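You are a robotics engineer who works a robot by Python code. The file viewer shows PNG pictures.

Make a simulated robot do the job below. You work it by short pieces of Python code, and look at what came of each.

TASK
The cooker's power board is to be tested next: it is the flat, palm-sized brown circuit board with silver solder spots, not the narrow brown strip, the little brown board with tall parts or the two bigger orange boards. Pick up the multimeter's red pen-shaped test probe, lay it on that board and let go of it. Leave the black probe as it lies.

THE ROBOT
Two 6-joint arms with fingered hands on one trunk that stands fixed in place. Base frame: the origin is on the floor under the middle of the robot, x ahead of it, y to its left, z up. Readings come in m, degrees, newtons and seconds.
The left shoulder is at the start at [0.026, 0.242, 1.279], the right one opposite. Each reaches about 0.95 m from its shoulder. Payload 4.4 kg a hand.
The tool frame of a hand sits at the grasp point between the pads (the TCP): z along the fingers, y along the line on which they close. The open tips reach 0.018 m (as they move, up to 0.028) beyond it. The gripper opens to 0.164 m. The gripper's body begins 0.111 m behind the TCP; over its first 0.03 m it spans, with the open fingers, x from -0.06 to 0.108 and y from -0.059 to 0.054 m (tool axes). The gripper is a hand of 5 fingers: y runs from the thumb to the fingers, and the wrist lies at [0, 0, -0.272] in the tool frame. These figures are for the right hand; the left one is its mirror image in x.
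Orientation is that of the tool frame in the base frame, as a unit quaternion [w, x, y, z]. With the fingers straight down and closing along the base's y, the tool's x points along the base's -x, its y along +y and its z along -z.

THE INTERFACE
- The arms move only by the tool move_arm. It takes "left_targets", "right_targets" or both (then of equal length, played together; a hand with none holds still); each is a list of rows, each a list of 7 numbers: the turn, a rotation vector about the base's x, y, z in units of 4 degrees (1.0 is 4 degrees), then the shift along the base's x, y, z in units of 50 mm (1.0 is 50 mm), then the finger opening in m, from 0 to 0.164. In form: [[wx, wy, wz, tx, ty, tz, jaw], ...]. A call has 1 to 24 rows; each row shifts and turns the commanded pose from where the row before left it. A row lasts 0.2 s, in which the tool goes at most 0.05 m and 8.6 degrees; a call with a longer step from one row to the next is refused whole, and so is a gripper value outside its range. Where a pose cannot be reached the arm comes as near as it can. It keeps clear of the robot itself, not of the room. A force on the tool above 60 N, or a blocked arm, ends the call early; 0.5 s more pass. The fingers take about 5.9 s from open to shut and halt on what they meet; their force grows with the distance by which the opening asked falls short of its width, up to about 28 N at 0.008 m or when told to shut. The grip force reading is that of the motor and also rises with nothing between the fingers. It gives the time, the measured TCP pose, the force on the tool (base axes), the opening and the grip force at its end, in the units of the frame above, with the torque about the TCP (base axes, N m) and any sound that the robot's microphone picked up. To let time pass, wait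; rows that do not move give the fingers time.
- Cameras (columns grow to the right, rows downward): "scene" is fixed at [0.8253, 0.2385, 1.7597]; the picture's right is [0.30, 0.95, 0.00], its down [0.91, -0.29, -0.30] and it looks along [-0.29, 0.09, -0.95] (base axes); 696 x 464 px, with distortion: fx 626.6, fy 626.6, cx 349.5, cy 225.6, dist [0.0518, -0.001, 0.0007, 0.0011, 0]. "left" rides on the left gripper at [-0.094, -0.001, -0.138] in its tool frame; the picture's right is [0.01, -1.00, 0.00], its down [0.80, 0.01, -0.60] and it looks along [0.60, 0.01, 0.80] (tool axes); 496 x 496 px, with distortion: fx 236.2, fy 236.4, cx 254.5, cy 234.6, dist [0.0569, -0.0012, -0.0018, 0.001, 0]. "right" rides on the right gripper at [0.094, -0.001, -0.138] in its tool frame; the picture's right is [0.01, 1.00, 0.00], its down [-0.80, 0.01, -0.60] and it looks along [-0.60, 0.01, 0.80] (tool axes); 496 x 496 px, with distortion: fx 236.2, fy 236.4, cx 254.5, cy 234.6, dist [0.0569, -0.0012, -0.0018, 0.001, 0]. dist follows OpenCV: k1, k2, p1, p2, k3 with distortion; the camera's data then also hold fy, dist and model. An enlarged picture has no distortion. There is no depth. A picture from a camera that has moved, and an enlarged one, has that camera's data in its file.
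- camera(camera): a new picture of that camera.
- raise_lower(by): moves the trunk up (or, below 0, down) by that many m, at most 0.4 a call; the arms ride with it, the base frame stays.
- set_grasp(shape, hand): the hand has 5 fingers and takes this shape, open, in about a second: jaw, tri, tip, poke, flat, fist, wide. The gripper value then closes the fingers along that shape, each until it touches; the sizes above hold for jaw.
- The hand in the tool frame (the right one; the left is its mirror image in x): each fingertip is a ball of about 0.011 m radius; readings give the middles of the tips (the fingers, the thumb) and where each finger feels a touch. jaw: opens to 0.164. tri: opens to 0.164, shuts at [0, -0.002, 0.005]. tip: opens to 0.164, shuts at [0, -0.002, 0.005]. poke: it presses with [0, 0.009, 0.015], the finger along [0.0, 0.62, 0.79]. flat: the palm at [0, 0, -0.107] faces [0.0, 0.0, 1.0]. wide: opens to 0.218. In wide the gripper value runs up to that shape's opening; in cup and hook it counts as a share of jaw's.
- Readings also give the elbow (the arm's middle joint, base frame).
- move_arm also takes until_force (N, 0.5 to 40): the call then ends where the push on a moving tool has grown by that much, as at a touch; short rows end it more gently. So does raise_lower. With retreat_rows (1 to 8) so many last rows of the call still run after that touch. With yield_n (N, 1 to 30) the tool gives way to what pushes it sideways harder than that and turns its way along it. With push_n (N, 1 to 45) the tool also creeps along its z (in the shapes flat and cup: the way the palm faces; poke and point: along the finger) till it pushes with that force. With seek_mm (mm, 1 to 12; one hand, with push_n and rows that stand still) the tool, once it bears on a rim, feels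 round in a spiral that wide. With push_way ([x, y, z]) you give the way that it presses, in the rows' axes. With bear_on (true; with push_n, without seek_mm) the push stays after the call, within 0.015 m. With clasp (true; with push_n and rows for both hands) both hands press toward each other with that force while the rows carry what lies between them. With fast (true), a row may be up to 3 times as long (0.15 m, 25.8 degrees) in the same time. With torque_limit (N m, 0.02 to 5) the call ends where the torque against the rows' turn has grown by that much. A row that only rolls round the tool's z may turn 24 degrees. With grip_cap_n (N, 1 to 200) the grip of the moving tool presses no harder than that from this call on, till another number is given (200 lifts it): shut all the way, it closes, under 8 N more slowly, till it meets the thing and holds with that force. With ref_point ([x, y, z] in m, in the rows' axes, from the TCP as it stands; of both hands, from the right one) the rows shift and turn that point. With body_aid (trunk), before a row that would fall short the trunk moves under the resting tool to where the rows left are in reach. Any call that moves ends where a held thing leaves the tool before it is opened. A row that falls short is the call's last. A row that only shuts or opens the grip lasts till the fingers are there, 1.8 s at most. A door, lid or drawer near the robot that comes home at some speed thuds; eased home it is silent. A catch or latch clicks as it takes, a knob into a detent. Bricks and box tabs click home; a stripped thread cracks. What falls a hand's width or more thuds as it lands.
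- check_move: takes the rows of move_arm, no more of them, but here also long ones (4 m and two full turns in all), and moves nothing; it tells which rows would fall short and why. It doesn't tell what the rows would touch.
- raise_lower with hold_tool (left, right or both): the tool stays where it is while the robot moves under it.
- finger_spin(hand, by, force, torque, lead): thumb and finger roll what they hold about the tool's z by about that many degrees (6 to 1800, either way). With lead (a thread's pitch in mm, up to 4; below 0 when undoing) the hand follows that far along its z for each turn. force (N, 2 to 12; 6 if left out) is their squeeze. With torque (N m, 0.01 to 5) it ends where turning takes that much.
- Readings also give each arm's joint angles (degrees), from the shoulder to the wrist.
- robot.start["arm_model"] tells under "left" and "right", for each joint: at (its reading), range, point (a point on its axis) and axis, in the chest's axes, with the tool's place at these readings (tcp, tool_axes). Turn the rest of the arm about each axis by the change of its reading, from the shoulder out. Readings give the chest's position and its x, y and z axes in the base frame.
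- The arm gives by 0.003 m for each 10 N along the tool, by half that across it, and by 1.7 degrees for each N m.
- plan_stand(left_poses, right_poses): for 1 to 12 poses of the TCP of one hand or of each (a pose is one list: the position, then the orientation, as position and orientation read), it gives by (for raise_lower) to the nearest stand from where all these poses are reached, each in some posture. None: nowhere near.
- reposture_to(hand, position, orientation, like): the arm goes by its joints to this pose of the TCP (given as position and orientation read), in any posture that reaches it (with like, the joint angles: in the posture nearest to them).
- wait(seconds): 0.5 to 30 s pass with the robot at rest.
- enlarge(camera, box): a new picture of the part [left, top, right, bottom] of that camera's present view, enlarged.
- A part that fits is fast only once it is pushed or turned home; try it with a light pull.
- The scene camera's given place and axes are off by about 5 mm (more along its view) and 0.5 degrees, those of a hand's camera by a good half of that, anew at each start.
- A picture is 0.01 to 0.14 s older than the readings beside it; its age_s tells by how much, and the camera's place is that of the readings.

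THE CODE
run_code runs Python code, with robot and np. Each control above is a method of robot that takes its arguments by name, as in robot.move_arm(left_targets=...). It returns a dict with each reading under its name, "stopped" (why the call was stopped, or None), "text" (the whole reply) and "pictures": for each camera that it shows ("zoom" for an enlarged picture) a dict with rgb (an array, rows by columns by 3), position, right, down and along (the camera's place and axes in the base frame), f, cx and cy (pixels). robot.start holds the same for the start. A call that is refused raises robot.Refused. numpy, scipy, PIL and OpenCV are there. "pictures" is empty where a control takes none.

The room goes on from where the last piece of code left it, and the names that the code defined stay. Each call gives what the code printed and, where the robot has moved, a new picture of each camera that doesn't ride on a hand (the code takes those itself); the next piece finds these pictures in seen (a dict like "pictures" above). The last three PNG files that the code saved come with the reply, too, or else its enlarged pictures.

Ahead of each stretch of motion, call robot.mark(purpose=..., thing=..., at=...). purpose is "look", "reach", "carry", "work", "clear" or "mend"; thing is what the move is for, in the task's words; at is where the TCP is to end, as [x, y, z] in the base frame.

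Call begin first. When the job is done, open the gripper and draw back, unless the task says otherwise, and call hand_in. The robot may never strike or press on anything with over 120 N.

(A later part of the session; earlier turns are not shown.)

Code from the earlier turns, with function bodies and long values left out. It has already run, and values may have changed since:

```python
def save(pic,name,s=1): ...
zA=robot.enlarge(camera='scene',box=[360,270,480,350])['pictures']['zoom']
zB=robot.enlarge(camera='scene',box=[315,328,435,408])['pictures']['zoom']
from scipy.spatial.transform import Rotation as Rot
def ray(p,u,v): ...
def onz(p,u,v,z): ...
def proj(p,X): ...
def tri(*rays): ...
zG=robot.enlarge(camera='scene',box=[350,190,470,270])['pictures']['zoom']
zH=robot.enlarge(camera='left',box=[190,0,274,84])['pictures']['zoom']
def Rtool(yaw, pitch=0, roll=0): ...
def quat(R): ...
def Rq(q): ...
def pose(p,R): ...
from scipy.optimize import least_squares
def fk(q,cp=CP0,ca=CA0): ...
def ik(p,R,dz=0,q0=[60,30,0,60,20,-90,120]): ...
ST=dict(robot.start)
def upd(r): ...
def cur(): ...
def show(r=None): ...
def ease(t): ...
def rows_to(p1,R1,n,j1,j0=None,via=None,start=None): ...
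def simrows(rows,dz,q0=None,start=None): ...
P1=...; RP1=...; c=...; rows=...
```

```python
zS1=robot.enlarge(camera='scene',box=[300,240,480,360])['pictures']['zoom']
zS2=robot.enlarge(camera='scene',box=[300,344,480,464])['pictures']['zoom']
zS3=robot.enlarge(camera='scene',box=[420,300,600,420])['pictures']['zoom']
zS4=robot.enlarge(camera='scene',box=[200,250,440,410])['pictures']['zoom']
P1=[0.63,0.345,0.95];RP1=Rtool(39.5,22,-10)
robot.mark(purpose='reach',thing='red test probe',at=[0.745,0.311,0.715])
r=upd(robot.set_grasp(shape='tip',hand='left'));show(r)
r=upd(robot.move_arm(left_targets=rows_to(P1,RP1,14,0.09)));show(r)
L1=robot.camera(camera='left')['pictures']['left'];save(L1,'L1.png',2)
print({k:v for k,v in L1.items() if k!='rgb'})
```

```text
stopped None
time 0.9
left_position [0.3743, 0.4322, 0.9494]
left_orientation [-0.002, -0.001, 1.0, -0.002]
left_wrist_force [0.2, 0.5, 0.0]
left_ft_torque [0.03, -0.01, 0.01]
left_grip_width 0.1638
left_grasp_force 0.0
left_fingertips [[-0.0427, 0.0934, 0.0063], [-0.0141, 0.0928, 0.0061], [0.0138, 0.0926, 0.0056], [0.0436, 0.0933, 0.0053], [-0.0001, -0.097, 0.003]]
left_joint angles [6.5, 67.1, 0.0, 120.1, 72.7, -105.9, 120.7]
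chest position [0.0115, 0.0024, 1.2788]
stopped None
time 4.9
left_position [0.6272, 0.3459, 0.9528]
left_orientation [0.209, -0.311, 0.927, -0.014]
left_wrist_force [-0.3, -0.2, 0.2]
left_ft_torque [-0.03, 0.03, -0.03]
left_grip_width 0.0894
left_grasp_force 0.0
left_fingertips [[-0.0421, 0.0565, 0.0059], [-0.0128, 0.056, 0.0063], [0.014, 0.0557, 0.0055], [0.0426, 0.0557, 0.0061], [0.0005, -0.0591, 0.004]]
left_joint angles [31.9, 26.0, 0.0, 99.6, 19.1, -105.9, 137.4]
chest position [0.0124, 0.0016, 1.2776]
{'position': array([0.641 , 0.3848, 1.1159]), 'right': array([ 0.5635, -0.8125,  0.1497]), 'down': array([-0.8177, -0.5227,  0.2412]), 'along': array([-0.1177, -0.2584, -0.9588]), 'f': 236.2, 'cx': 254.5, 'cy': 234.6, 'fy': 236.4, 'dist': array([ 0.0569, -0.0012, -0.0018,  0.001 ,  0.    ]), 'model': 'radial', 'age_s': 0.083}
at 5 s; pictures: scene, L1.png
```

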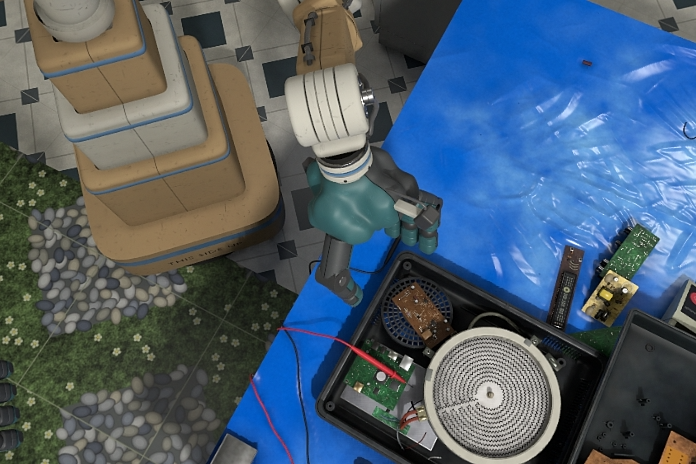

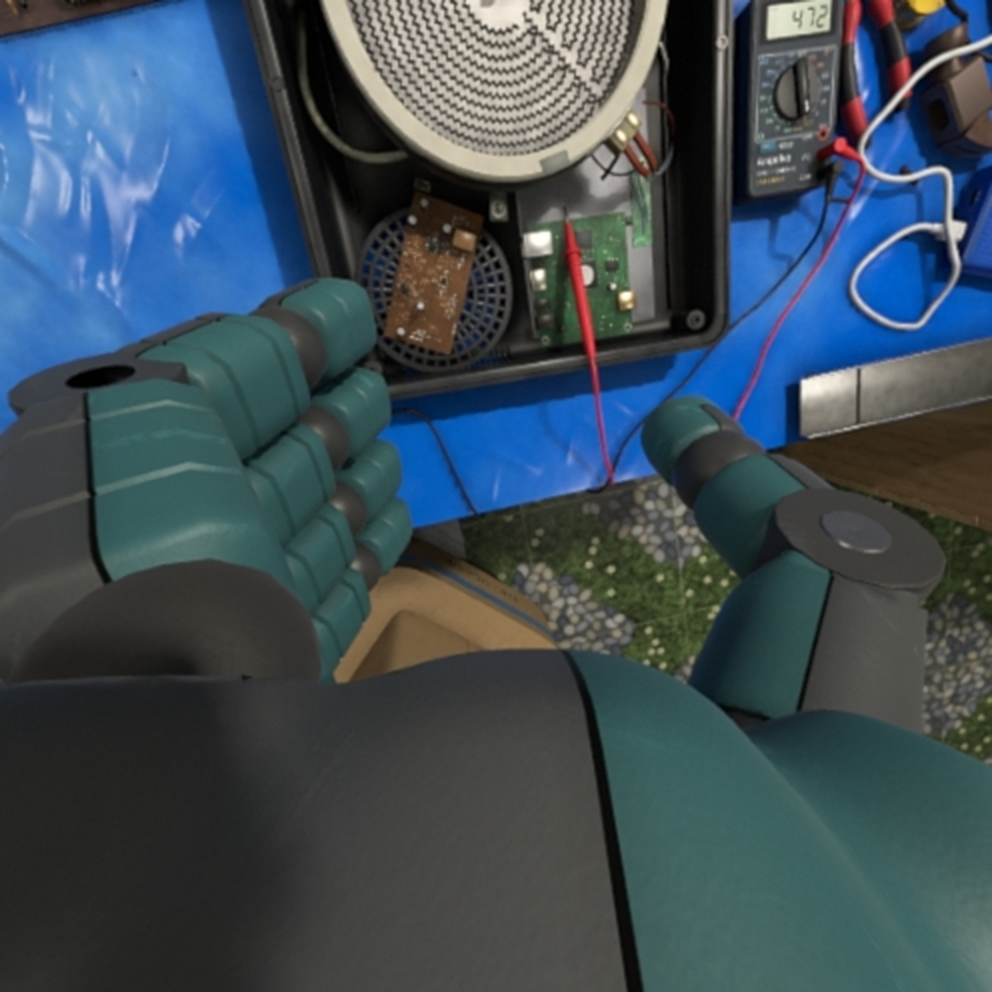

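```python
print(r['text'])
a1=robot.enlarge(camera='left',box=[245,95,345,195])['pictures']['zoom']
b1=robot.enlarge(camera='left',box=[165,85,275,195])['pictures']['zoom']
c1=robot.enlarge(camera='left',box=[130,0,390,260])['pictures']['zoom']
save(a1,'a1.png',2);save(b1,'b1.png',2);save(c1,'c1.png',2)
```

```text
time: 4.9
left_position: [0.6272, 0.3459, 0.9528]
left_orientation: [0.209, -0.311, 0.927, -0.014]
left_wrist_force: [-0.3, -0.2, 0.2]
left_ft_torque: [-0.03, 0.03, -0.03]
left_grip_width: 0.0894
left_grasp_force: 0.0
left_shape: tip
left_fingertips: [[-0.0421, 0.0565, 0.0059], [-0.0128, 0.056, 0.0063], [0.014, 0.0557, 0.0055], [0.0426, 0.0557, 0.0061], [0.0005, -0.0591, 0.004]]
left_joint angles: [31.9, 26.0, 0.0, 99.6, 19.1, -105.9, 137.4]
left_elbow: [0.242, 0.3759, 1.0272]
right_position: [0.6609, -0.2418, 0.9607]
right_orientation: [-0.002, -0.001, 1.0, -0.002]
right_wrist_force: [0.9, 0.0, 0.5]
right_ft_torque: [0.0, 0.02, -0.01]
right_grip_width: 0.1642
right_grasp_force: 0.1
right_shape: jaw
right_fingertips: [[0.0427, 0.0929, 0.0077], [0.014, 0.0933, 0.0071], [-0.0148, 0.0926, 0.0064], [-0.0433, 0.0925, 0.007], [0.0002, -0.0959, 0.0039]]
right_joint angles: [56.4, 16.1, 0.0, 62.2, 18.3, -116.1, -80.6]
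right_elbow: [0.351, -0.2835, 1.1201]
left joints allow a turn about the tool's z of: [310.0, -30.0]
trunk travel left (down, up): [-0.531, 0.211]
chest position: [0.0124, 0.0016, 1.2776]
chest axes: [[0.9998, 0.0, -0.0207], [0.0, 1.0, -0.0007], [0.0207, 0.0007, 0.9998]]
at 5 s; pictures: a1.png, b1.png, c1.png
```

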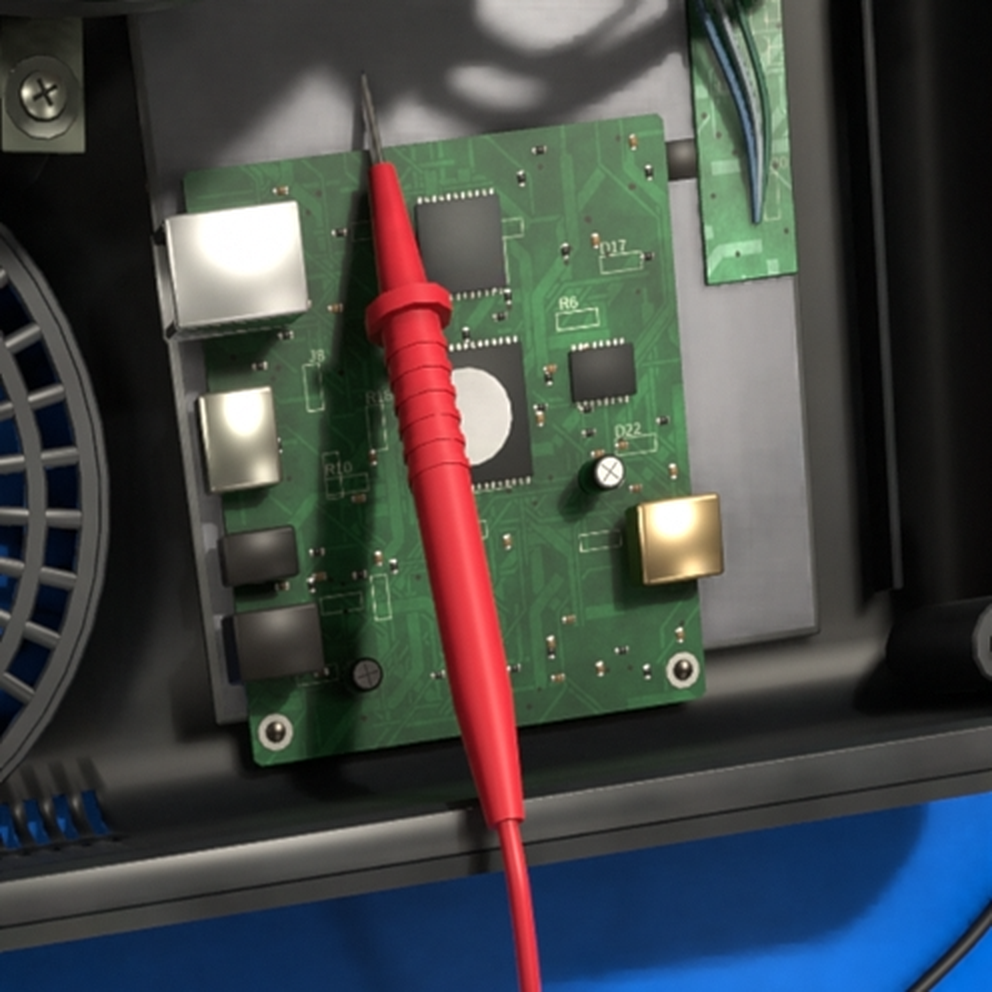

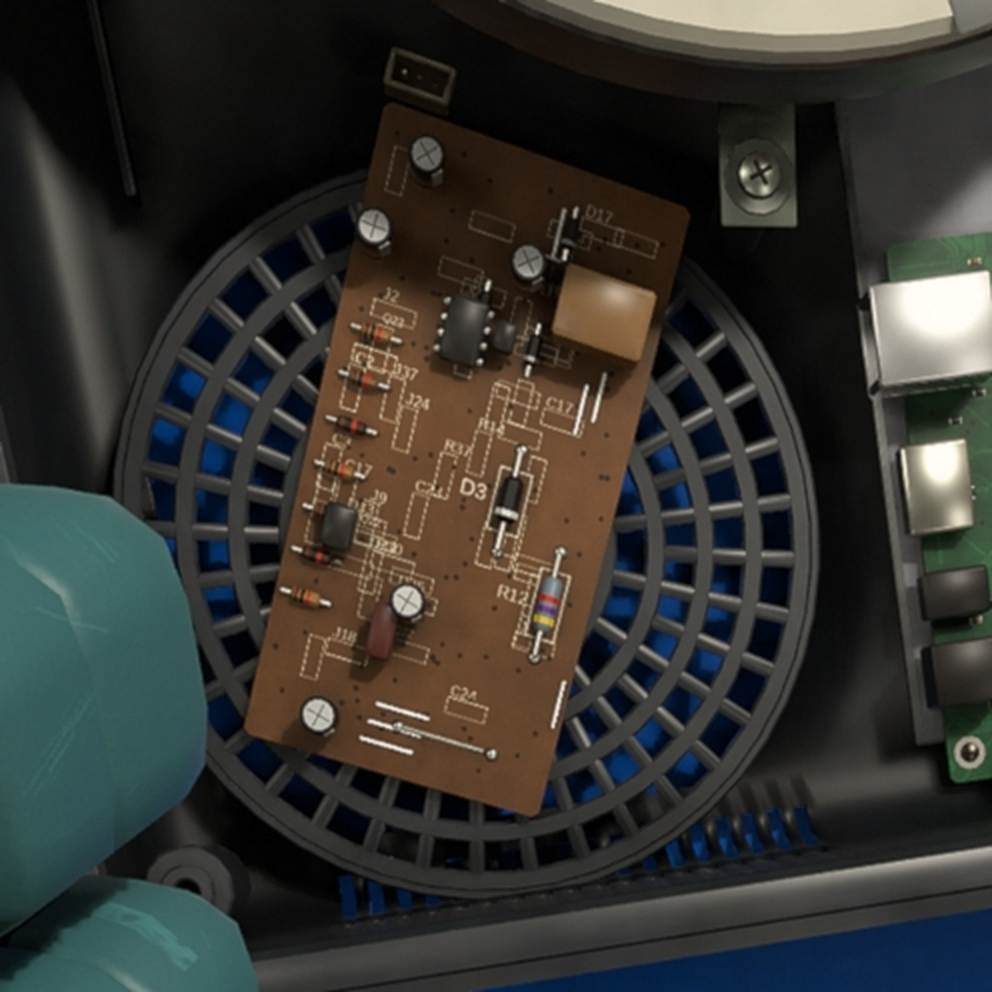

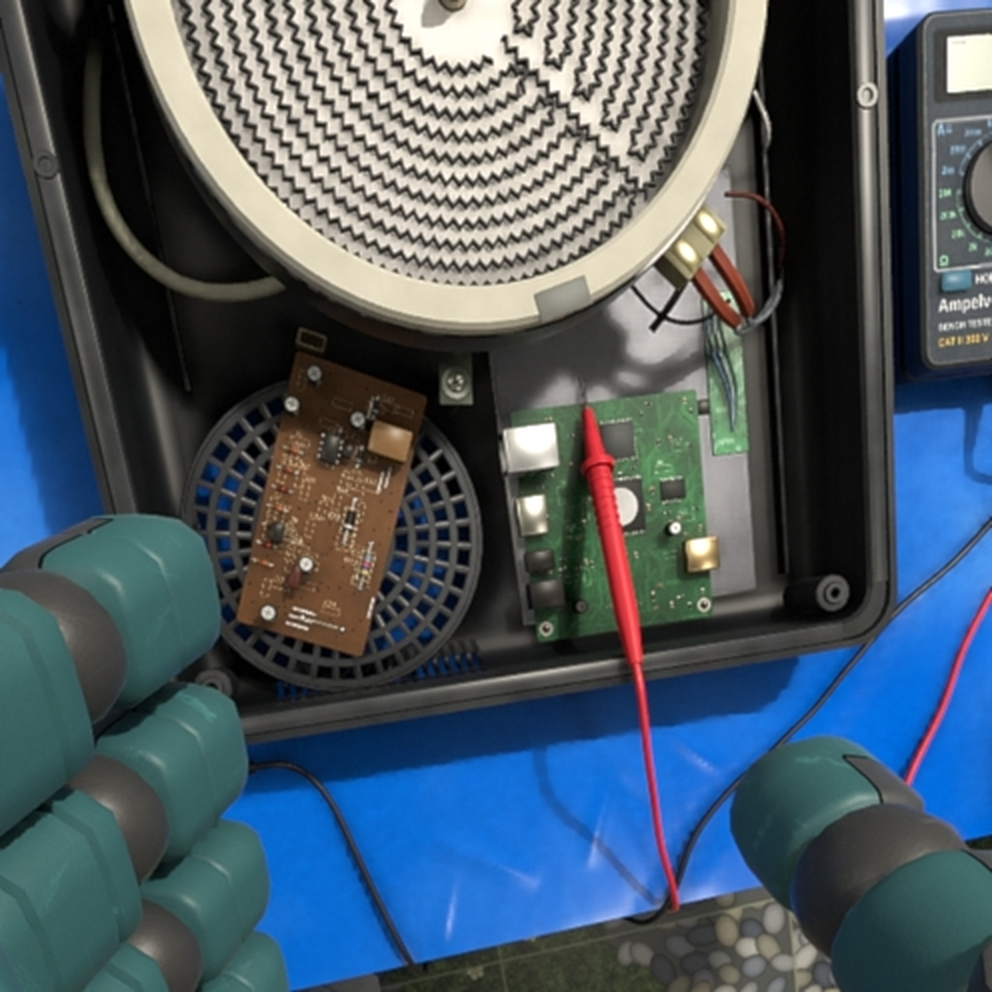

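```python
obsG=dict(rear=((316,166),(510,822)),nose=((784,465),(381,164)),tip=((852,513),(363,73)),collar=((678,399),(409,310)),
 scr1=((461,121),(275,731)),scr2=((276,458),(682,669)),cap1=((456,205),(367,674)),cap2=((465,483),(609,471)),
 gc1=((447,92),(255,766)),gc2=((246,463),(706,697)),gc3=((873,328),(184,172)),screw=((983,204),(42,93)),
 eth1=((783,229),(178,331)),eth2=((855,270),(165,217)),eth3=((805,371),(298,200)),eth4=((731,331),(309,313)),
 gold1=((366,459),(638,503)) ,gold2=((388,558),(718,493)))
obsG['gold1']=((366,459),(644,584))
obsB=dict(a=((486,99),(244,733)),b=((280,249),(537,817)),c=((612,679),(690,208)),d=((817,522),(386,101)),
 k1=((459,149),(318,714)),k2=((490,269),(407,600)),k3=((742,438),(373,226)),k4=((762,510),(426,153)),k5=((649,526),(527,261)),
 s1=((345,253),(491,753)),s2=((388,336),(535,657)),s3=((446,411),(560,552)),s4=((478,368),(497,552)),s5=((532,437),(522,451)),
 box1=((533,553),(641,362)),box2=((595,507),(553,335)),box3=((629,553),(568,264)),box4=((567,600),(657,291)))
PT={}
for n,(s,l) in obsG.items():
    X,e=tri(ray(zB,s[0]/1.5,s[1]/1.5),ray(a1,l[0]/2,l[1]/2));PT[n]=X;print(n,X,round(e[0]*2000,1))
for n,(s,l) in obsB.items():
    X,e=tri(ray(zA,s[0]/1.5,s[1]/1.5),ray(b1,l[0]/2,l[1]/2));PT[n]=X;print(n,X,round(e[0]*2000,1))
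d=PT['tip']-PT['rear'];print(np.linalg.norm(d),np.degrees(np.arctan2(d[1],d[0])),np.degrees(np.arcsin(d[2]/np.linalg.norm(d))))
print(a1['position'],L1['position'])
```

```text
rear [0.7088 0.2775 0.732 ] 2.4
nose [0.7866 0.3485 0.6942] 2.3
tip [0.7987 0.3587 0.6867] 2.2
collar [0.7692 0.3323 0.7014] 1.7
scr1 [0.7043 0.3094 0.6845] 1.0
scr2 [0.755  0.2554 0.6916] 1.0
cap1 [0.7204 0.303  0.6931] 0.9
cap2 [0.7711 0.2884 0.6982] 0.0
gc1 [0.6977 0.3086 0.6821] 1.4
gc2 [0.7539 0.2493 0.6926] 1.9
gc3 [0.7674 0.3742 0.688 ] 2.8
screw [0.7539 0.3984 0.7191] 4.1
eth1 [0.7447 0.3621 0.6967] 1.1
eth2 [0.7567 0.3732 0.6991] 2.8
eth3 [0.7716 0.3572 0.701 ] 2.0
eth4 [0.7599 0.3459 0.6982] 0.7
gold1 [0.7608 0.2716 0.6967] 0.8
gold2 [0.7797 0.2702 0.6987] 0.1
a [0.6253 0.428  0.6539] 1.3
b [0.6455 0.3726 0.6784] 1.5
c [0.7489 0.4065 0.6951] 2.8
d [0.7319 0.4575 0.6916] 5.9
k1 [0.6368 0.4164 0.6718] 1.9
k2 [0.6639 0.4127 0.6828] 2.5
k3 [0.7126 0.4481 0.6968] 5.6
k4 [0.7273 0.4464 0.6997] 5.8
k5 [0.7235 0.424  0.6977] 4.6
s1 [0.6501 0.3859 0.6746] 0.0
s2 [0.6697 0.3883 0.6793] 0.8
s3 [0.688  0.3944 0.6821] 1.7
s4 [0.6814 0.4041 0.6786] 2.0
s5 [0.6985 0.4093 0.684 ] 2.8
box1 [0.7216 0.3994 0.6987] 2.6
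box2 [0.7166 0.4146 0.696 ] 2.9
box3 [0.7273 0.4181 0.6983] 4.1
box4 [0.7325 0.403  0.7006] 3.8
0.129343686003585 42.09509811773427 -20.486629752268332
[0.641  0.3848 1.1159] [0.641  0.3848 1.1159]
at 5 s; pictures: none, as the robot has not moved
```

```python
def Rgrasp(yaw,slope,phi,theta):
    return (Rot.from_euler('z',yaw,degrees=True)*Rot.from_euler('y',slope,degrees=True)*Rot.from_euler('x',phi,degrees=True)*Rot.from_euler('y',-theta,degrees=True)).as_matrix()@np.diag([-1.,1,-1])
print(fk(ST['left_joint angles'],np.array(ST['chest position']),np.array(ST['chest axes']).T)[0],ST['left_position'])
ax=(PT['tip']-PT['rear']);ax/=np.linalg.norm(ax)
G=PT['rear']+ax*0.055
for dz in (-0.2,-0.25,-0.3):
  for phi in (-10,-20,-25,-30,-35,-40):
    out=[]
    for th in (0,5,10,15,20,25):
        R=Rgrasp(42,20.5,phi,th)
        q,e=ik(G-R[:,2]*0.004,R,dz)
        out.append('%d: e%.0f el%.0f j7 %.0f'%(th,e,q[3],q[6]))
    print(dz,phi,out)
for phi,th in ((-20,15),(-25,15),(-25,10),(-30,10),(-30,5),(-35,5),(-35,0)):
    R=Rgrasp(42,20.5,phi,th)
    print(phi,th,robot.plan_stand(left_poses=[pose(G-R[:,2]*0.004,R)])['text'])
```

```text
[0.6203 0.3435 0.9592] [0.6272, 0.3459, 0.9528]
-0.2 -10 ['0: e48 el10 j7 123', '5: e37 el10 j7 124', '10: e26 el10 j7 125', '15: e15 el10 j7 126', '20: e4 el10 j7 127', '25: e0 el30 j7 133']
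-0.2 -20 ['0: e36 el10 j7 121', '5: e24 el10 j7 122', '10: e13 el10 j7 123', '15: e2 el10 j7 124', '20: e0 el35 j7 134', '25: e0 el46 j7 139']
-0.2 -25 ['0: e30 el10 j7 119', '5: e19 el10 j7 120', '10: e7 el10 j7 121', '15: e0 el27 j7 129', '20: e0 el42 j7 136', '25: e0 el52 j7 141']
-0.2 -30 ['0: e25 el10 j7 117', '5: e13 el10 j7 118', '10: e2 el10 j7 120', '15: e0 el36 j7 132', '20: e0 el48 j7 139', '25: e0 el56 j7 143']
-0.2 -35 ['0: e20 el10 j7 115', '5: e8 el10 j7 116', '10: e0 el25 j7 125', '15: e0 el42 j7 134', '20: e0 el52 j7 140', '25: e0 el60 j7 145']
-0.2 -40 ['0: e16 el10 j7 113', '5: e4 el10 j7 114', '10: e0 el33 j7 127', '15: e0 el47 j7 135', '20: e0 el56 j7 142', '25: e0 el63 j7 147']
-0.25 -10 ['0: e44 el10 j7 124', '5: e33 el10 j7 125', '10: e22 el10 j7 125', '15: e12 el10 j7 126', '20: e1 el10 j7 128', '25: e0 el36 j7 135']
-0.25 -20 ['0: e31 el10 j7 122', '5: e20 el10 j7 123', '10: e9 el10 j7 124', '15: e0 el22 j7 129', '20: e0 el40 j7 137', '25: e0 el50 j7 141']
-0.25 -25 ['0: e26 el10 j7 121', '5: e14 el10 j7 122', '10: e3 el10 j7 123', '15: e0 el34 j7 134', '20: e0 el46 j7 139', '25: e0 el55 j7 144']
-0.25 -30 ['0: e20 el10 j7 120', '5: e8 el10 j7 120', '10: e0 el25 j7 128', '15: e0 el42 j7 136', '20: e0 el52 j7 142', '25: e0 el60 j7 146']
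-0.25 -35 ['0: e15 el10 j7 118', '5: e3 el10 j7 119', '10: e0 el35 j7 131', '15: e0 el47 j7 139', '20: e0 el56 j7 144', '25: e0 el64 j7 149']
-0.25 -40 ['0: e10 el10 j7 116', '5: e0 el22 j7 123', '10: e0 el41 j7 133', '15: e0 el52 j7 140', '20: e0 el60 j7 146', '25: e0 el67 j7 151']
-0.3 -10 ['0: e42 el10 j7 125', '5: e31 el10 j7 126', '10: e21 el10 j7 126', '15: e10 el10 j7 127', '20: e0 el16 j7 130', '25: e0 el38 j7 136']
-0.3 -20 ['0: e29 el10 j7 124', '5: e18 el10 j7 125', '10: e7 el10 j7 125', '15: e0 el26 j7 132', '20: e0 el42 j7 138', '25: e0 el52 j7 142']
-0.3 -25 ['0: e23 el10 j7 123', '5: e12 el10 j7 124', '10: e0 el10 j7 125', '15: e0 el37 j7 136', '20: e0 el49 j7 142', '25: e0 el57 j7 146']
-0.3 -30 ['0: e17 el10 j7 122', '5: e5 el10 j7 122', '10: e0 el30 j7 132', '15: e0 el45 j7 140', '20: e0 el54 j7 145', '25: e0 el62 j7 149']
-0.3 -35 ['0: e11 el10 j7 120', '5: e0 el16 j7 124', '10: e0 el39 j7 136', '15: e0 el50 j7 142', '20: e0 el59 j7 147', '25: e0 el66 j7 151']
-0.3 -40 ['0: e6 el10 j7 118', '5: e0 el31 j7 130', '10: e0 el45 j7 138', '15: e0 el55 j7 144', '20: e0 el63 j7 149', '25: e0 el69 j7 154']
-20 15 by: -0.4
-25 15 by: -0.4
-25 10 by: -0.4
-30 10 by: -0.5
-30 5 by: -0.4
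-35 5 by: -0.5
-35 0 by: -0.5
at 5 s; pictures: scene
```

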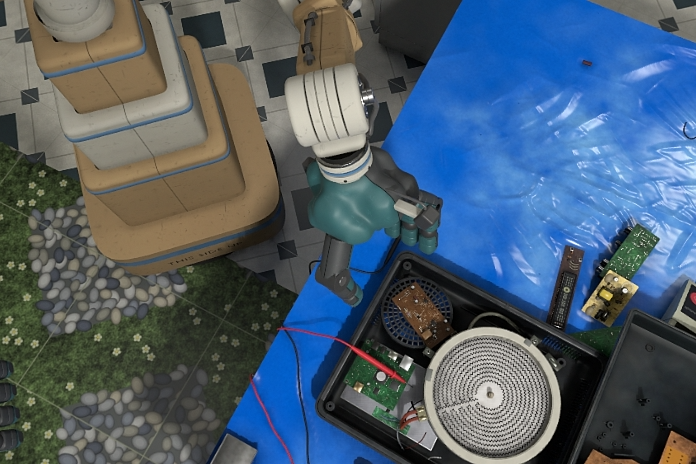

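```python
P2=[0.750,0.317,0.958];RP2=Rgrasp(42,20.5,-10,27.5)
rows=rows_to(P2,RP2,10,0.04)
print(simrows(rows,0)[-1])
c=robot.check_move(left_targets=rows);print(c['text'])
if c['text'].startswith('every'):
    r=upd(robot.move_arm(left_targets=rows));show(r)
    L2=robot.camera(camera='left')['pictures']['left'];save(L2,'L2.png',2)
    def boxat(p,X,h):
        u,v=proj(p,X);u=min(max(u,h),496-h);v=min(max(v,h),496-h);return [int(u-h),int(v-h),int(u-h)+2*h,int(v-h)+2*h]
    a2=robot.enlarge(camera='left',box=boxat(L2,[0.745,0.312,0.70],58))['pictures']['zoom']
    b2=robot.enlarge(camera='left',box=boxat(L2,[0.69,0.415,0.685],65))['pictures']['zoom']
    save(a2,'a2.png',2);save(b2,'b2.png',2)
    print(L2['position'],a2['position'],quat(RP2))
```

```text
[ 64.4399  23.1567   0.      38.3903  22.1378 -91.6678 135.6248   0.    ]
every row is in reach
left fingertips at the last pose, as now bent (base frame): [[0.741, 0.385, 0.949], [0.721, 0.364, 0.945], [0.702, 0.344, 0.942], [0.683, 0.323, 0.939], [0.793, 0.275, 0.965]]
stopped None
time 7.4
left_position [0.7523, 0.3168, 0.9608]
left_orientation [0.083, -0.391, 0.915, -0.053]
left_wrist_force [0.5, -0.3, -0.5]
left_ft_torque [0.07, 0.0, -0.03]
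left_grip_width 0.0394
left_grasp_force 0.0
left_fingertips [[-0.0432, 0.0308, 0.0066], [-0.0134, 0.0307, 0.0067], [0.014, 0.031, 0.0074], [0.0427, 0.0305, 0.0071], [-0.0002, -0.035, 0.0045]]
left_joint angles [62.5, 23.5, 0.0, 44.0, 22.6, -94.9, 137.2]
chest position [0.0142, 0.0008, 1.2776]
[0.7893 0.3882 1.1045] [0.7893 0.3882 1.1045] [0.08531036204723966, -0.38943326433759884, 0.9155892406082926, -0.05253776962396578]
at 7 s; pictures: scene, L2.png, a2.png, b2.png
```

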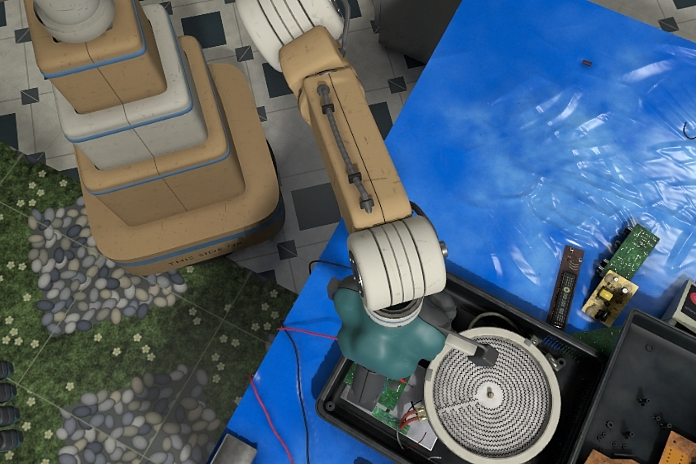

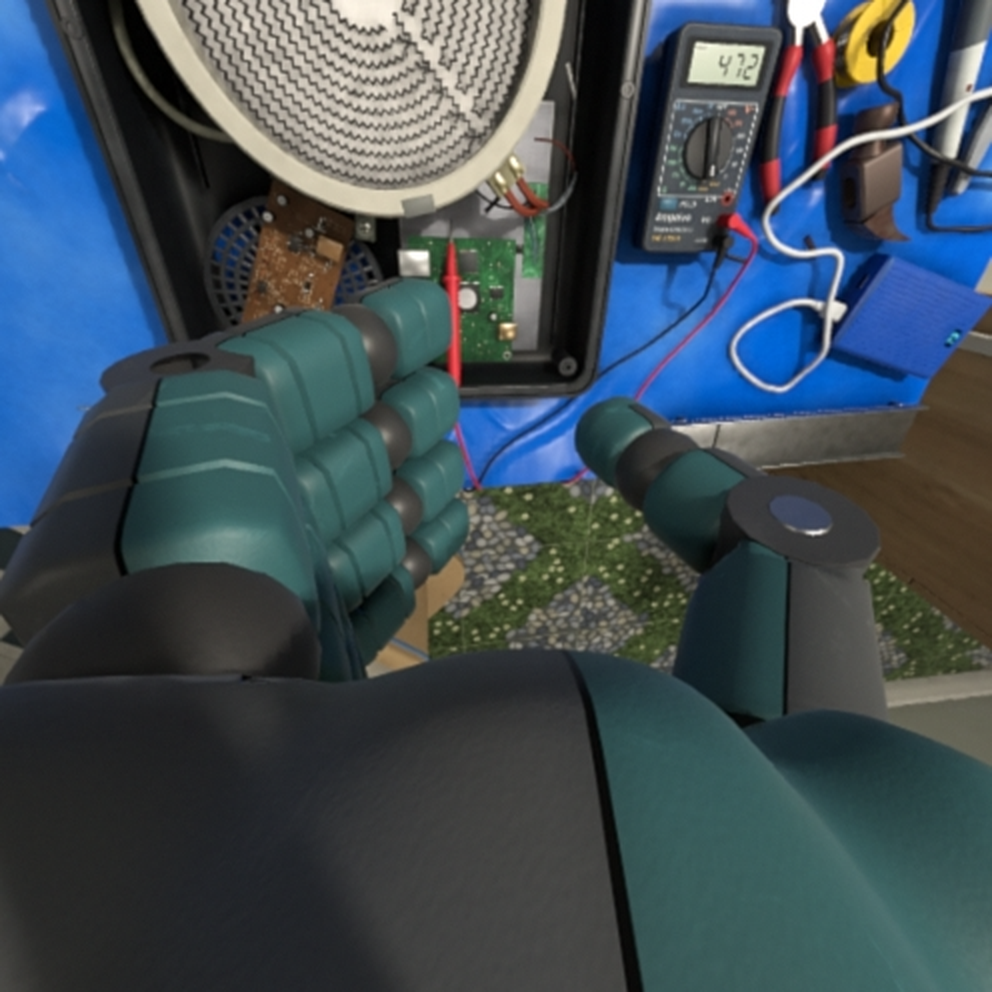

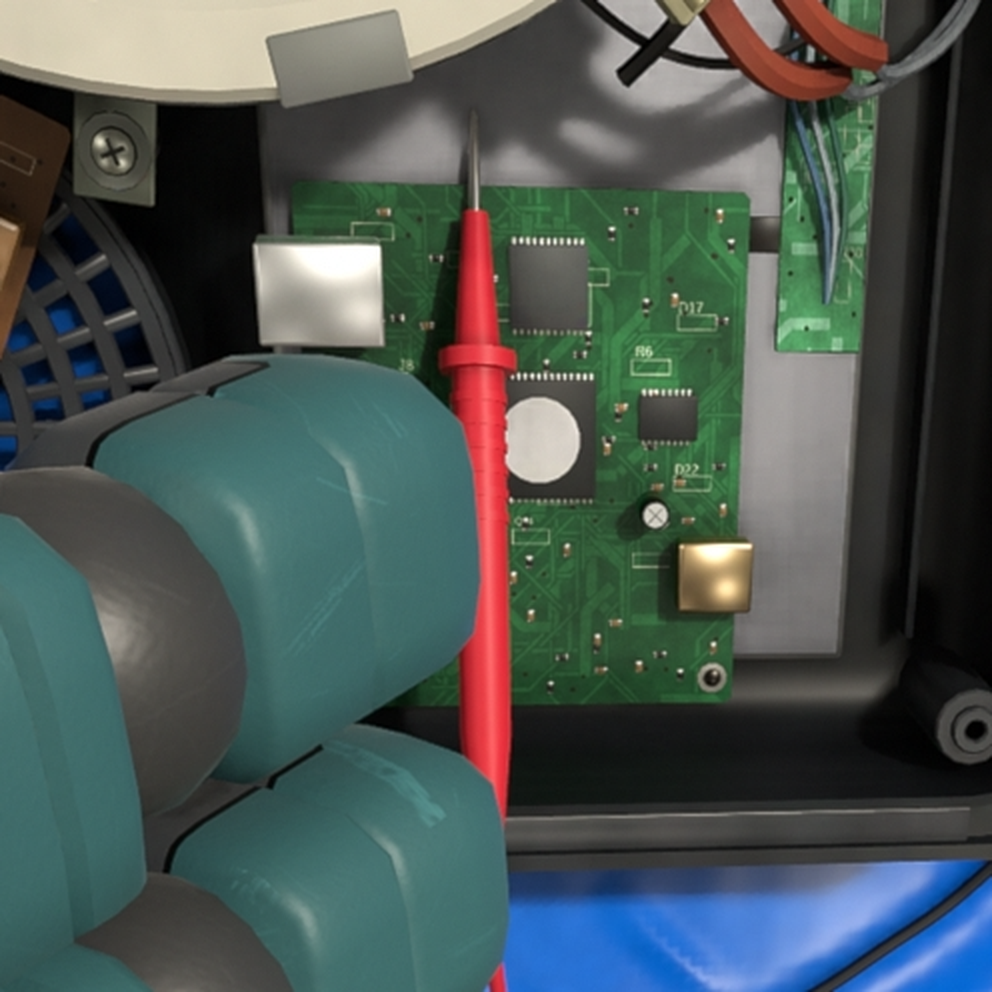

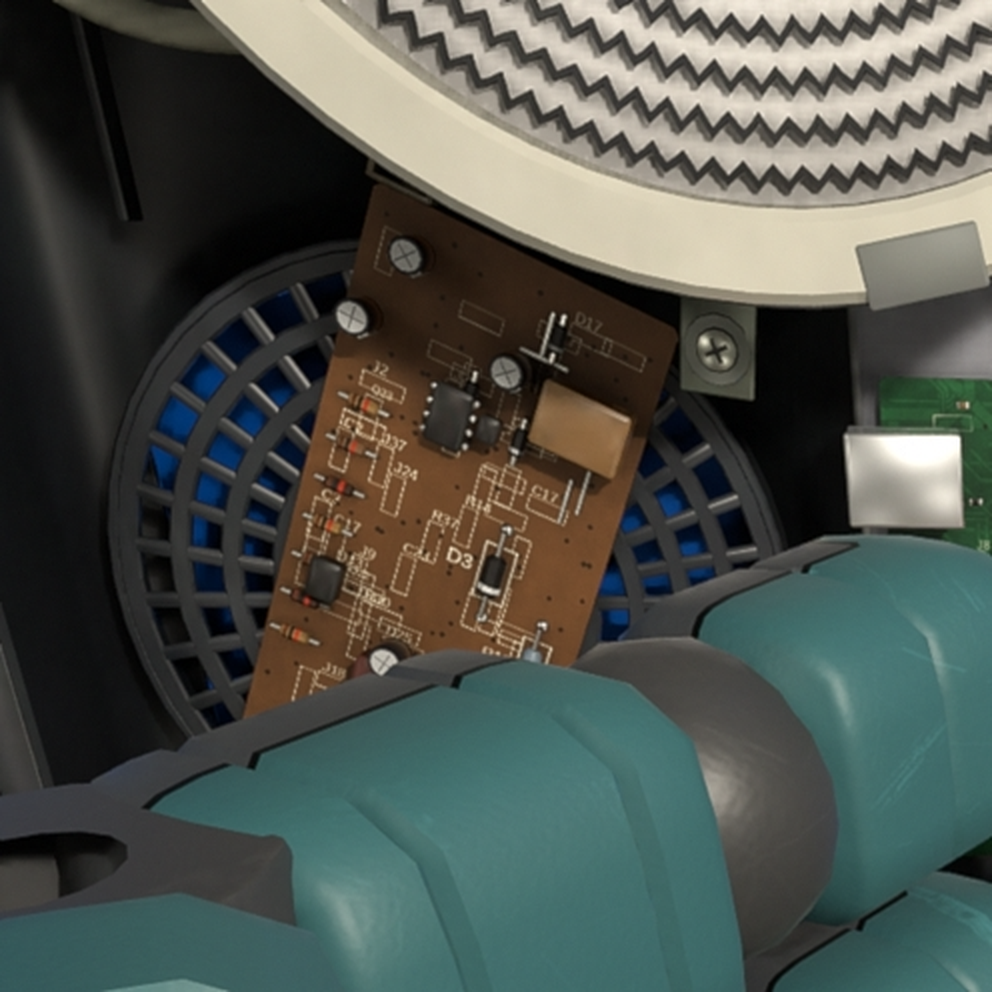

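```python
OBS=[] # name, view id, pic, u, v
def add(view,pic,s,d):
    for n,(u,v) in d.items(): OBS.append((n,view,pic,(u+0.5)/s-0.5,(v+0.5)/s-0.5))
add('S',zB,1.5,{n:o[0] for n,o in obsG.items()});add('L1',a1,2,{n:o[1] for n,o in obsG.items()})
add('S',zA,1.5,{n:o[0] for n,o in obsB.items()});add('L1',b1,2,{n:o[1] for n,o in obsB.items()})
add('S',zG,1,dict(bt=(387,75),bn=(363,121),bs=(380,65)));add('L0',zH,1,dict(bt=(180,168),bn=(236,88),bs=(182,211)))
add('L2',a2,2,dict(nose=(475,211),tip=(474,108),collar=(478,358),scr2=(711,677),cap2=(655,515),gc2=(732,704),gc3=(293,181),screw=(113,150),
  eth1=(260,345),eth2=(254,243),eth3=(382,243),eth4=(385,346),gold1=(679,612),gold2=(753,541),clip1=(283,108),clip2=(413,79),clip3=(397,10),clip4=(266,37),post=(972,729)))
add('L2',b2,2,dict(c=(678,326),d=(374,183),k2=(384,661),k3=(352,316),k4=(405,254),k5=(506,372),s3=(542,626),s5=(507,531),box1=(615,481),box2=(528,442),box3=(545,381),box4=(632,417)))
add('S',zB,1.5,dict(clip1=(974,343),clip2=(948,446),clip3=(996,460),clip4=(1023,355),post=(133,672)))
add('L1',c1,2,dict(clip1=(541,323),clip2=(591,307),clip3=(584,275),clip4=(534,290),post=(833,592)))
RT={'L0':Rq(robot.start['left_orientation']),'L1':Rq([0.209,-0.311,0.927,-0.014]),'L2':Rq([0.083,-0.391,0.915,-0.053])}
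def bundle():
    global VIEWS,SOL,PT
    VIEWS=sorted(set(o[1] for o in OBS))
    names=[n for n in dict.fromkeys(o[0] for o in OBS) if len(set(o[1] for o in OBS if o[0]==n))>1]
    O=[o for o in OBS if o[0] in names]
    rays=[ray(o[2],o[3],o[4]) for o in O]
    X0=np.array([tri(*[r for r,o in zip(rays,O) if o[0]==n])[0] for n in names])
    oo=np.array([r[0] for r in rays]);dd=np.array([r[1] for r in rays])
    vi=np.array([VIEWS.index(o[1]) for o in O]);ni=np.array([names.index(o[0]) for o in O])
    sig=np.array([0.0003 if o[1]=='S' else 0.0007 for o in O]);nv=len(VIEWS)
    def corr(x):
        m=x[:6];V=x[6:6+6*nv].reshape(nv,6).copy()
        for i,v in enumerate(VIEWS):
            if v!='S': V[i,:3]+=RT[v]@m[:3];V[i,3:]+=RT[v]@m[3:]
        return V
    pri=np.r_[[.003]*3,[.005]*3,np.concatenate([[.006]*3+[.009]*3 if v=='S' else [.0005]*3+[.0015]*3 for v in VIEWS])]
    def f(x):
        V=corr(x);X=x[6+6*nv:].reshape(-1,3)
        o=oo+V[vi,:3];d=Rot.from_rotvec(V[vi,3:]).apply(dd)
        w=X[ni]-o;w/=np.linalg.norm(w,axis=1)[:,None]
        return np.r_[((w-d)/sig[:,None]).ravel(),x[:6+6*nv]/pri]
    s=least_squares(f,np.r_[np.zeros(6+6*nv),X0.ravel()],x_scale=0.001,loss='soft_l1',f_scale=2)
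    SOL=dict(zip(VIEWS,corr(s.x)));SOL['mount']=s.x[:6]
    cov=np.linalg.inv(s.jac.T@s.jac);sd=np.sqrt(np.diag(cov))[6+6*nv:].reshape(-1,3)
    PT=dict(zip(names,s.x[6+6*nv:].reshape(-1,3)))
    res=np.linalg.norm(s.fun[:3*len(O)].reshape(-1,3),axis=1)
    for i,n in enumerate(names): print(n,PT[n],(sd[i]*1000).round(1),res[ni==i].round(1))
    print(SOL)
bundle()
d=PT['tip']-PT['rear'];print(np.linalg.norm(d),np.degrees(np.arctan2(d[1],d[0])),np.degrees(np.arcsin(d[2]/np.linalg.norm(d))))
```

```text
rear [0.7021 0.2816 0.7553] [2.1 3.3 3.2] [0.7 0.6]
nose [0.7768 0.3498 0.7188] [2.1 3.2 3.4] [0.1 0.3 0.3]
tip [0.7885 0.3598 0.7109] [2.1 3.2 3.5] [0.7 0.9 0.2]
collar [0.76   0.3344 0.7261] [2.1 3.2 3.4] [0.8 0.4 0.5]
scr1 [0.6976 0.3124 0.7142] [2.1 3.3 3.5] [0.5 0.5]
scr2 [0.7468 0.2599 0.7137] [2.2 3.4 3.4] [0.6 0.5 0.4]
cap1 [0.713  0.3061 0.7205] [2.1 3.3 3.4] [0.2 0.2]
cap2 [0.7621 0.2919 0.7212] [2.2 3.3 3.4] [0.4 0.1 0.4]
gc1 [0.6913 0.3116 0.7125] [2.1 3.3 3.5] [0.3 0.3]
gc2 [0.7458 0.2538 0.7149] [2.3 3.4 3.4] [1.1 1.  1.2]
gc3 [0.7582 0.3745 0.7144] [2.  3.2 3.5] [1.3 0.  1.1]
screw [0.7449 0.3977 0.7456] [1.9 3.1 3.2] [0.9 0.5 0.4]
eth1 [0.7359 0.3627 0.726 ] [2.  3.2 3.4] [1.5 1.  0.4]
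eth2 [0.7476 0.3735 0.7266] [2.  3.1 3.4] [0.5 0.2 0.2]
eth3 [0.7623 0.3583 0.7261] [2.  3.2 3.4] [0.5 0.6 0.5]
eth4 [0.7505 0.3473 0.7256] [2.  3.2 3.4] [2.1 0.9 0.7]
gold1 [0.7522 0.2756 0.7197] [2.2 3.3 3.4] [0.5 0.3 0.5]
gold2 [0.771  0.2742 0.7192] [2.2 3.3 3.4] [1.2 0.7 1.2]
a [0.6257 0.4206 0.7211] [1.9 3.2 4.4] [0.4 0.3]
b [0.6425 0.3717 0.7251] [2.  3.2 3.8] [0.6 0.5]
c [0.7402 0.4053 0.7228] [1.9 3.1 3.5] [2.4 1.6 1.4]
d [0.7233 0.4533 0.7234] [1.8 3.1 3.5] [0.9 0.2 0.6]
k1 [0.6355 0.4111 0.7306] [1.9 3.2 4.1] [1.  0.9]
k2 [0.6596 0.4089 0.7309] [1.9 3.1 3.4] [0.9 0.3 0.6]
k3 [0.705  0.4439 0.731 ] [1.8 3.1 3.4] [0.3 0.3 0. ]
k4 [0.7191 0.4428 0.7311] [1.8 3.1 3.4] [0.7 0.3 0.3]
k5 [0.7154 0.4212 0.731 ] [1.8 3.1 3.4] [0.5 0.5 0.2]
s1 [0.647  0.384  0.7234] [1.9 3.2 3.8] [0.4 0.3]
s2 [0.6649 0.3866 0.7235] [1.9 3.2 3.7] [0.1 0. ]
s3 [0.6819 0.3925 0.7231] [1.9 3.2 3.4] [0.3 0.1 0.2]
s4 [0.6757 0.4014 0.7217] [1.9 3.2 3.7] [0.2 0.2]
s5 [0.6917 0.4067 0.7231] [1.9 3.1 3.4] [0.2 0.1 0.1]
box1 [0.7137 0.3979 0.7317] [1.9 3.1 3.3] [1.  0.3 0.6]
box2 [0.7087 0.4121 0.7312] [1.8 3.1 3.4] [1.4 1.1 0.4]
box3 [0.719  0.4157 0.7315] [1.8 3.1 3.4] [0.7 0.2 0.5]
box4 [0.7242 0.4017 0.7312] [1.9 3.1 3.4] [1.2 0.4 0.6]
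bt [0.4873 0.473  0.7045] [2.1 2.2 8.6] [0.1 0.1]
bn [0.4995 0.4606 0.7049] [2.  2.4 8.1] [0.5 0.4]
bs [0.4806 0.4741 0.6955] [2.2 2.3 9. ] [0.3 0.3]
clip1 [0.7693 0.3835 0.7742] [1.9 3.  3.1] [0.5 0.7 0.5]
clip2 [0.7848 0.3728 0.7724] [2.  3.  3.1] [0.2 1.3 1.1]
clip3 [0.7898 0.3802 0.7751] [1.9 3.  3.1] [0.3 0.2 0.5]
clip4 [0.7744 0.3908 0.7777] [1.9 3.  3. ] [0.6 1.4 2. ]
post [0.7768 0.2237 0.7389] [2.3 3.4 3.3] [1.  1.1 1.5]
{'L0': array([-0.0018,  0.0014,  0.0014,  0.0003, -0.0005,  0.003 ]), 'L1': array([-0.0025, -0.0008,  0.0004, -0.0025, -0.0009,  0.0012]), 'L2': array([-0.0024, -0.0002,  0.0008, -0.0002, -0.0002,  0.0039]), 'S': array([-0.0019,  0.0052,  0.0045, -0.0005,  0.0073,  0.0043]), 'mount': array([ 0.0018,  0.0012, -0.0013,  0.0004, -0.0002, -0.0029])}
0.1247589141972594 42.136753559370206 -20.871084831833254
at 7 s; pictures: none, as the robot has not moved
```

```python
def cray(view,p,u,v):
    o,d=ray(p,u,v);V=SOL[view];return o+V[:3],Rot.from_rotvec(V[3:]).apply(d)
def conz(view,p,u,v,z):
    o,d=cray(view,p,u,v);return o+d*(z-o[2])/d[2]
def cproj(view,p,X):
    V=SOL[view];return proj(p,p['position']+Rot.from_rotvec(V[3:]).inv().apply(np.array(X)-p['position']-V[:3]))
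H=np.radians(42.1);es=np.array([np.cos(H),np.sin(H),0]);et=np.array([-np.sin(H),np.cos(H),0])
def st(X): return np.array([(X-PT['rear'])@es,(X-PT['rear'])@et,X[2]])
for n in PT: print(n,st(PT[n]))
def circ(P):
    P=np.array(P)[:,:2];A=np.c_[2*P,np.ones(len(P))];s=np.linalg.lstsq(A,(P**2).sum(1),rcond=None)[0];return s[:2],np.sqrt(s[2]+s[:2]@s[:2])
hp=[st(conz('L2',L2,u/2,v/2,0.775)) for u,v in [(137,5),(200,111),(270,177),(340,210),(390,216),(470,193),(520,133),(550,72)]]
print(np.array(hp),circ(hp))
# finger joints in tool frame
def toolray(p,Rt,Pt,u,v):
    o,d=ray(p,u,v);return Rt.T@(o-Pt),Rt.T@d
Pt,Rt=cur()
for n,(u,v),x in (('tipfront',(450,315),-0.043),('DIP',(348,362),-0.043),('PIPside',(178,365),-0.056),('thumbIP',(800,513),-0.013),('thumbDIP',(660,465),0),('side1',(385,285),-0.054)):
    o,d=toolray(L2,Rt,Pt,u/2,v/2);print(n,o+d*(x-o[0])/d[0])
f2=robot.enlarge(camera='left',box=[40,110,300,370])['pictures']['zoom'];save(f2,'f2.png',2)
zz=robot.enlarge(camera='scene',box=[310,260,520,420])['pictures']['zoom'];save(zz,'zz.png',1.5)
save(zS1,'zS1.png',1.5)
```

```text
rear [0.     0.     0.7553]
nose [0.1013 0.0005 0.7188]
tip [0.1166 0.0001 0.7109]
collar [0.0784 0.0004 0.7261]
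scr1 [0.0174 0.0259 0.7142]
scr2 [ 0.0187 -0.0461  0.7137]
cap1 [0.0246 0.0109 0.7205]
cap2 [ 0.0515 -0.0325  0.7212]
gc1 [0.0122 0.0295 0.7125]
gc2 [ 0.0139 -0.0499  0.7149]
gc3 [0.104  0.0313 0.7144]
screw [0.1096 0.0574 0.7456]
eth1 [0.0795 0.0375 0.726 ]
eth2 [0.0954 0.0377 0.7266]
eth3 [0.0961 0.0165 0.7261]
eth4 [0.0801 0.0163 0.7256]
gold1 [ 0.0333 -0.038   0.7197]
gold2 [ 0.0463 -0.0517  0.7192]
a [0.0366 0.1544 0.7211]
b [0.0163 0.1068 0.7251]
c [0.1113 0.0662 0.7228]
d [0.131  0.1132 0.7234]
k1 [0.0374 0.1407 0.7306]
k2 [0.0539 0.1229 0.7309]
k3 [0.111  0.1185 0.731 ]
k4 [0.1207 0.1082 0.7311]
k5 [0.1035 0.0947 0.731 ]
s1 [0.0278 0.113  0.7234]
s2 [0.0428 0.1029 0.7235]
s3 [0.0595 0.0959 0.7231]
s4 [0.0608 0.1066 0.7217]
s5 [0.0762 0.0998 0.7231]
box1 [0.0866 0.0785 0.7317]
box2 [0.0924 0.0924 0.7312]
box3 [0.1025 0.0882 0.7315]
box4 [0.097  0.0743 0.7312]
bt [-0.031   0.286   0.7045]
bn [-0.0303  0.2686  0.7049]
bs [-0.0352  0.2913  0.6955]
clip1 [0.1182 0.0306 0.7742]
clip2 [0.1226 0.0123 0.7724]
clip3 [0.1312 0.0144 0.7751]
clip4 [0.127  0.0326 0.7777]
post [ 0.0167 -0.093   0.7389]
[[ 0.1927  0.1442  0.775 ]
 [ 0.1577  0.129   0.775 ]
 [ 0.1327  0.1019  0.775 ]
 [ 0.1197  0.0673  0.775 ]
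 [ 0.1185  0.0393  0.775 ]
 [ 0.133  -0.008   0.775 ]
 [ 0.163  -0.0362  0.775 ]
 [ 0.1897 -0.0509  0.775 ]] (array([0.2188, 0.0471]), np.float64(0.1013891049470969))
tipfront [-0.043   0.0186  0.01  ]
DIP [-0.043   0.0408 -0.0242]
PIPside [-0.056   0.0598 -0.0549]
thumbIP [-0.013  -0.0701 -0.0484]
thumbDIP [ 0.     -0.0486 -0.0106]
side1 [-0.054   0.0351  0.0024]
at 7 s; pictures: f2.png, zz.png, zS1.png
```

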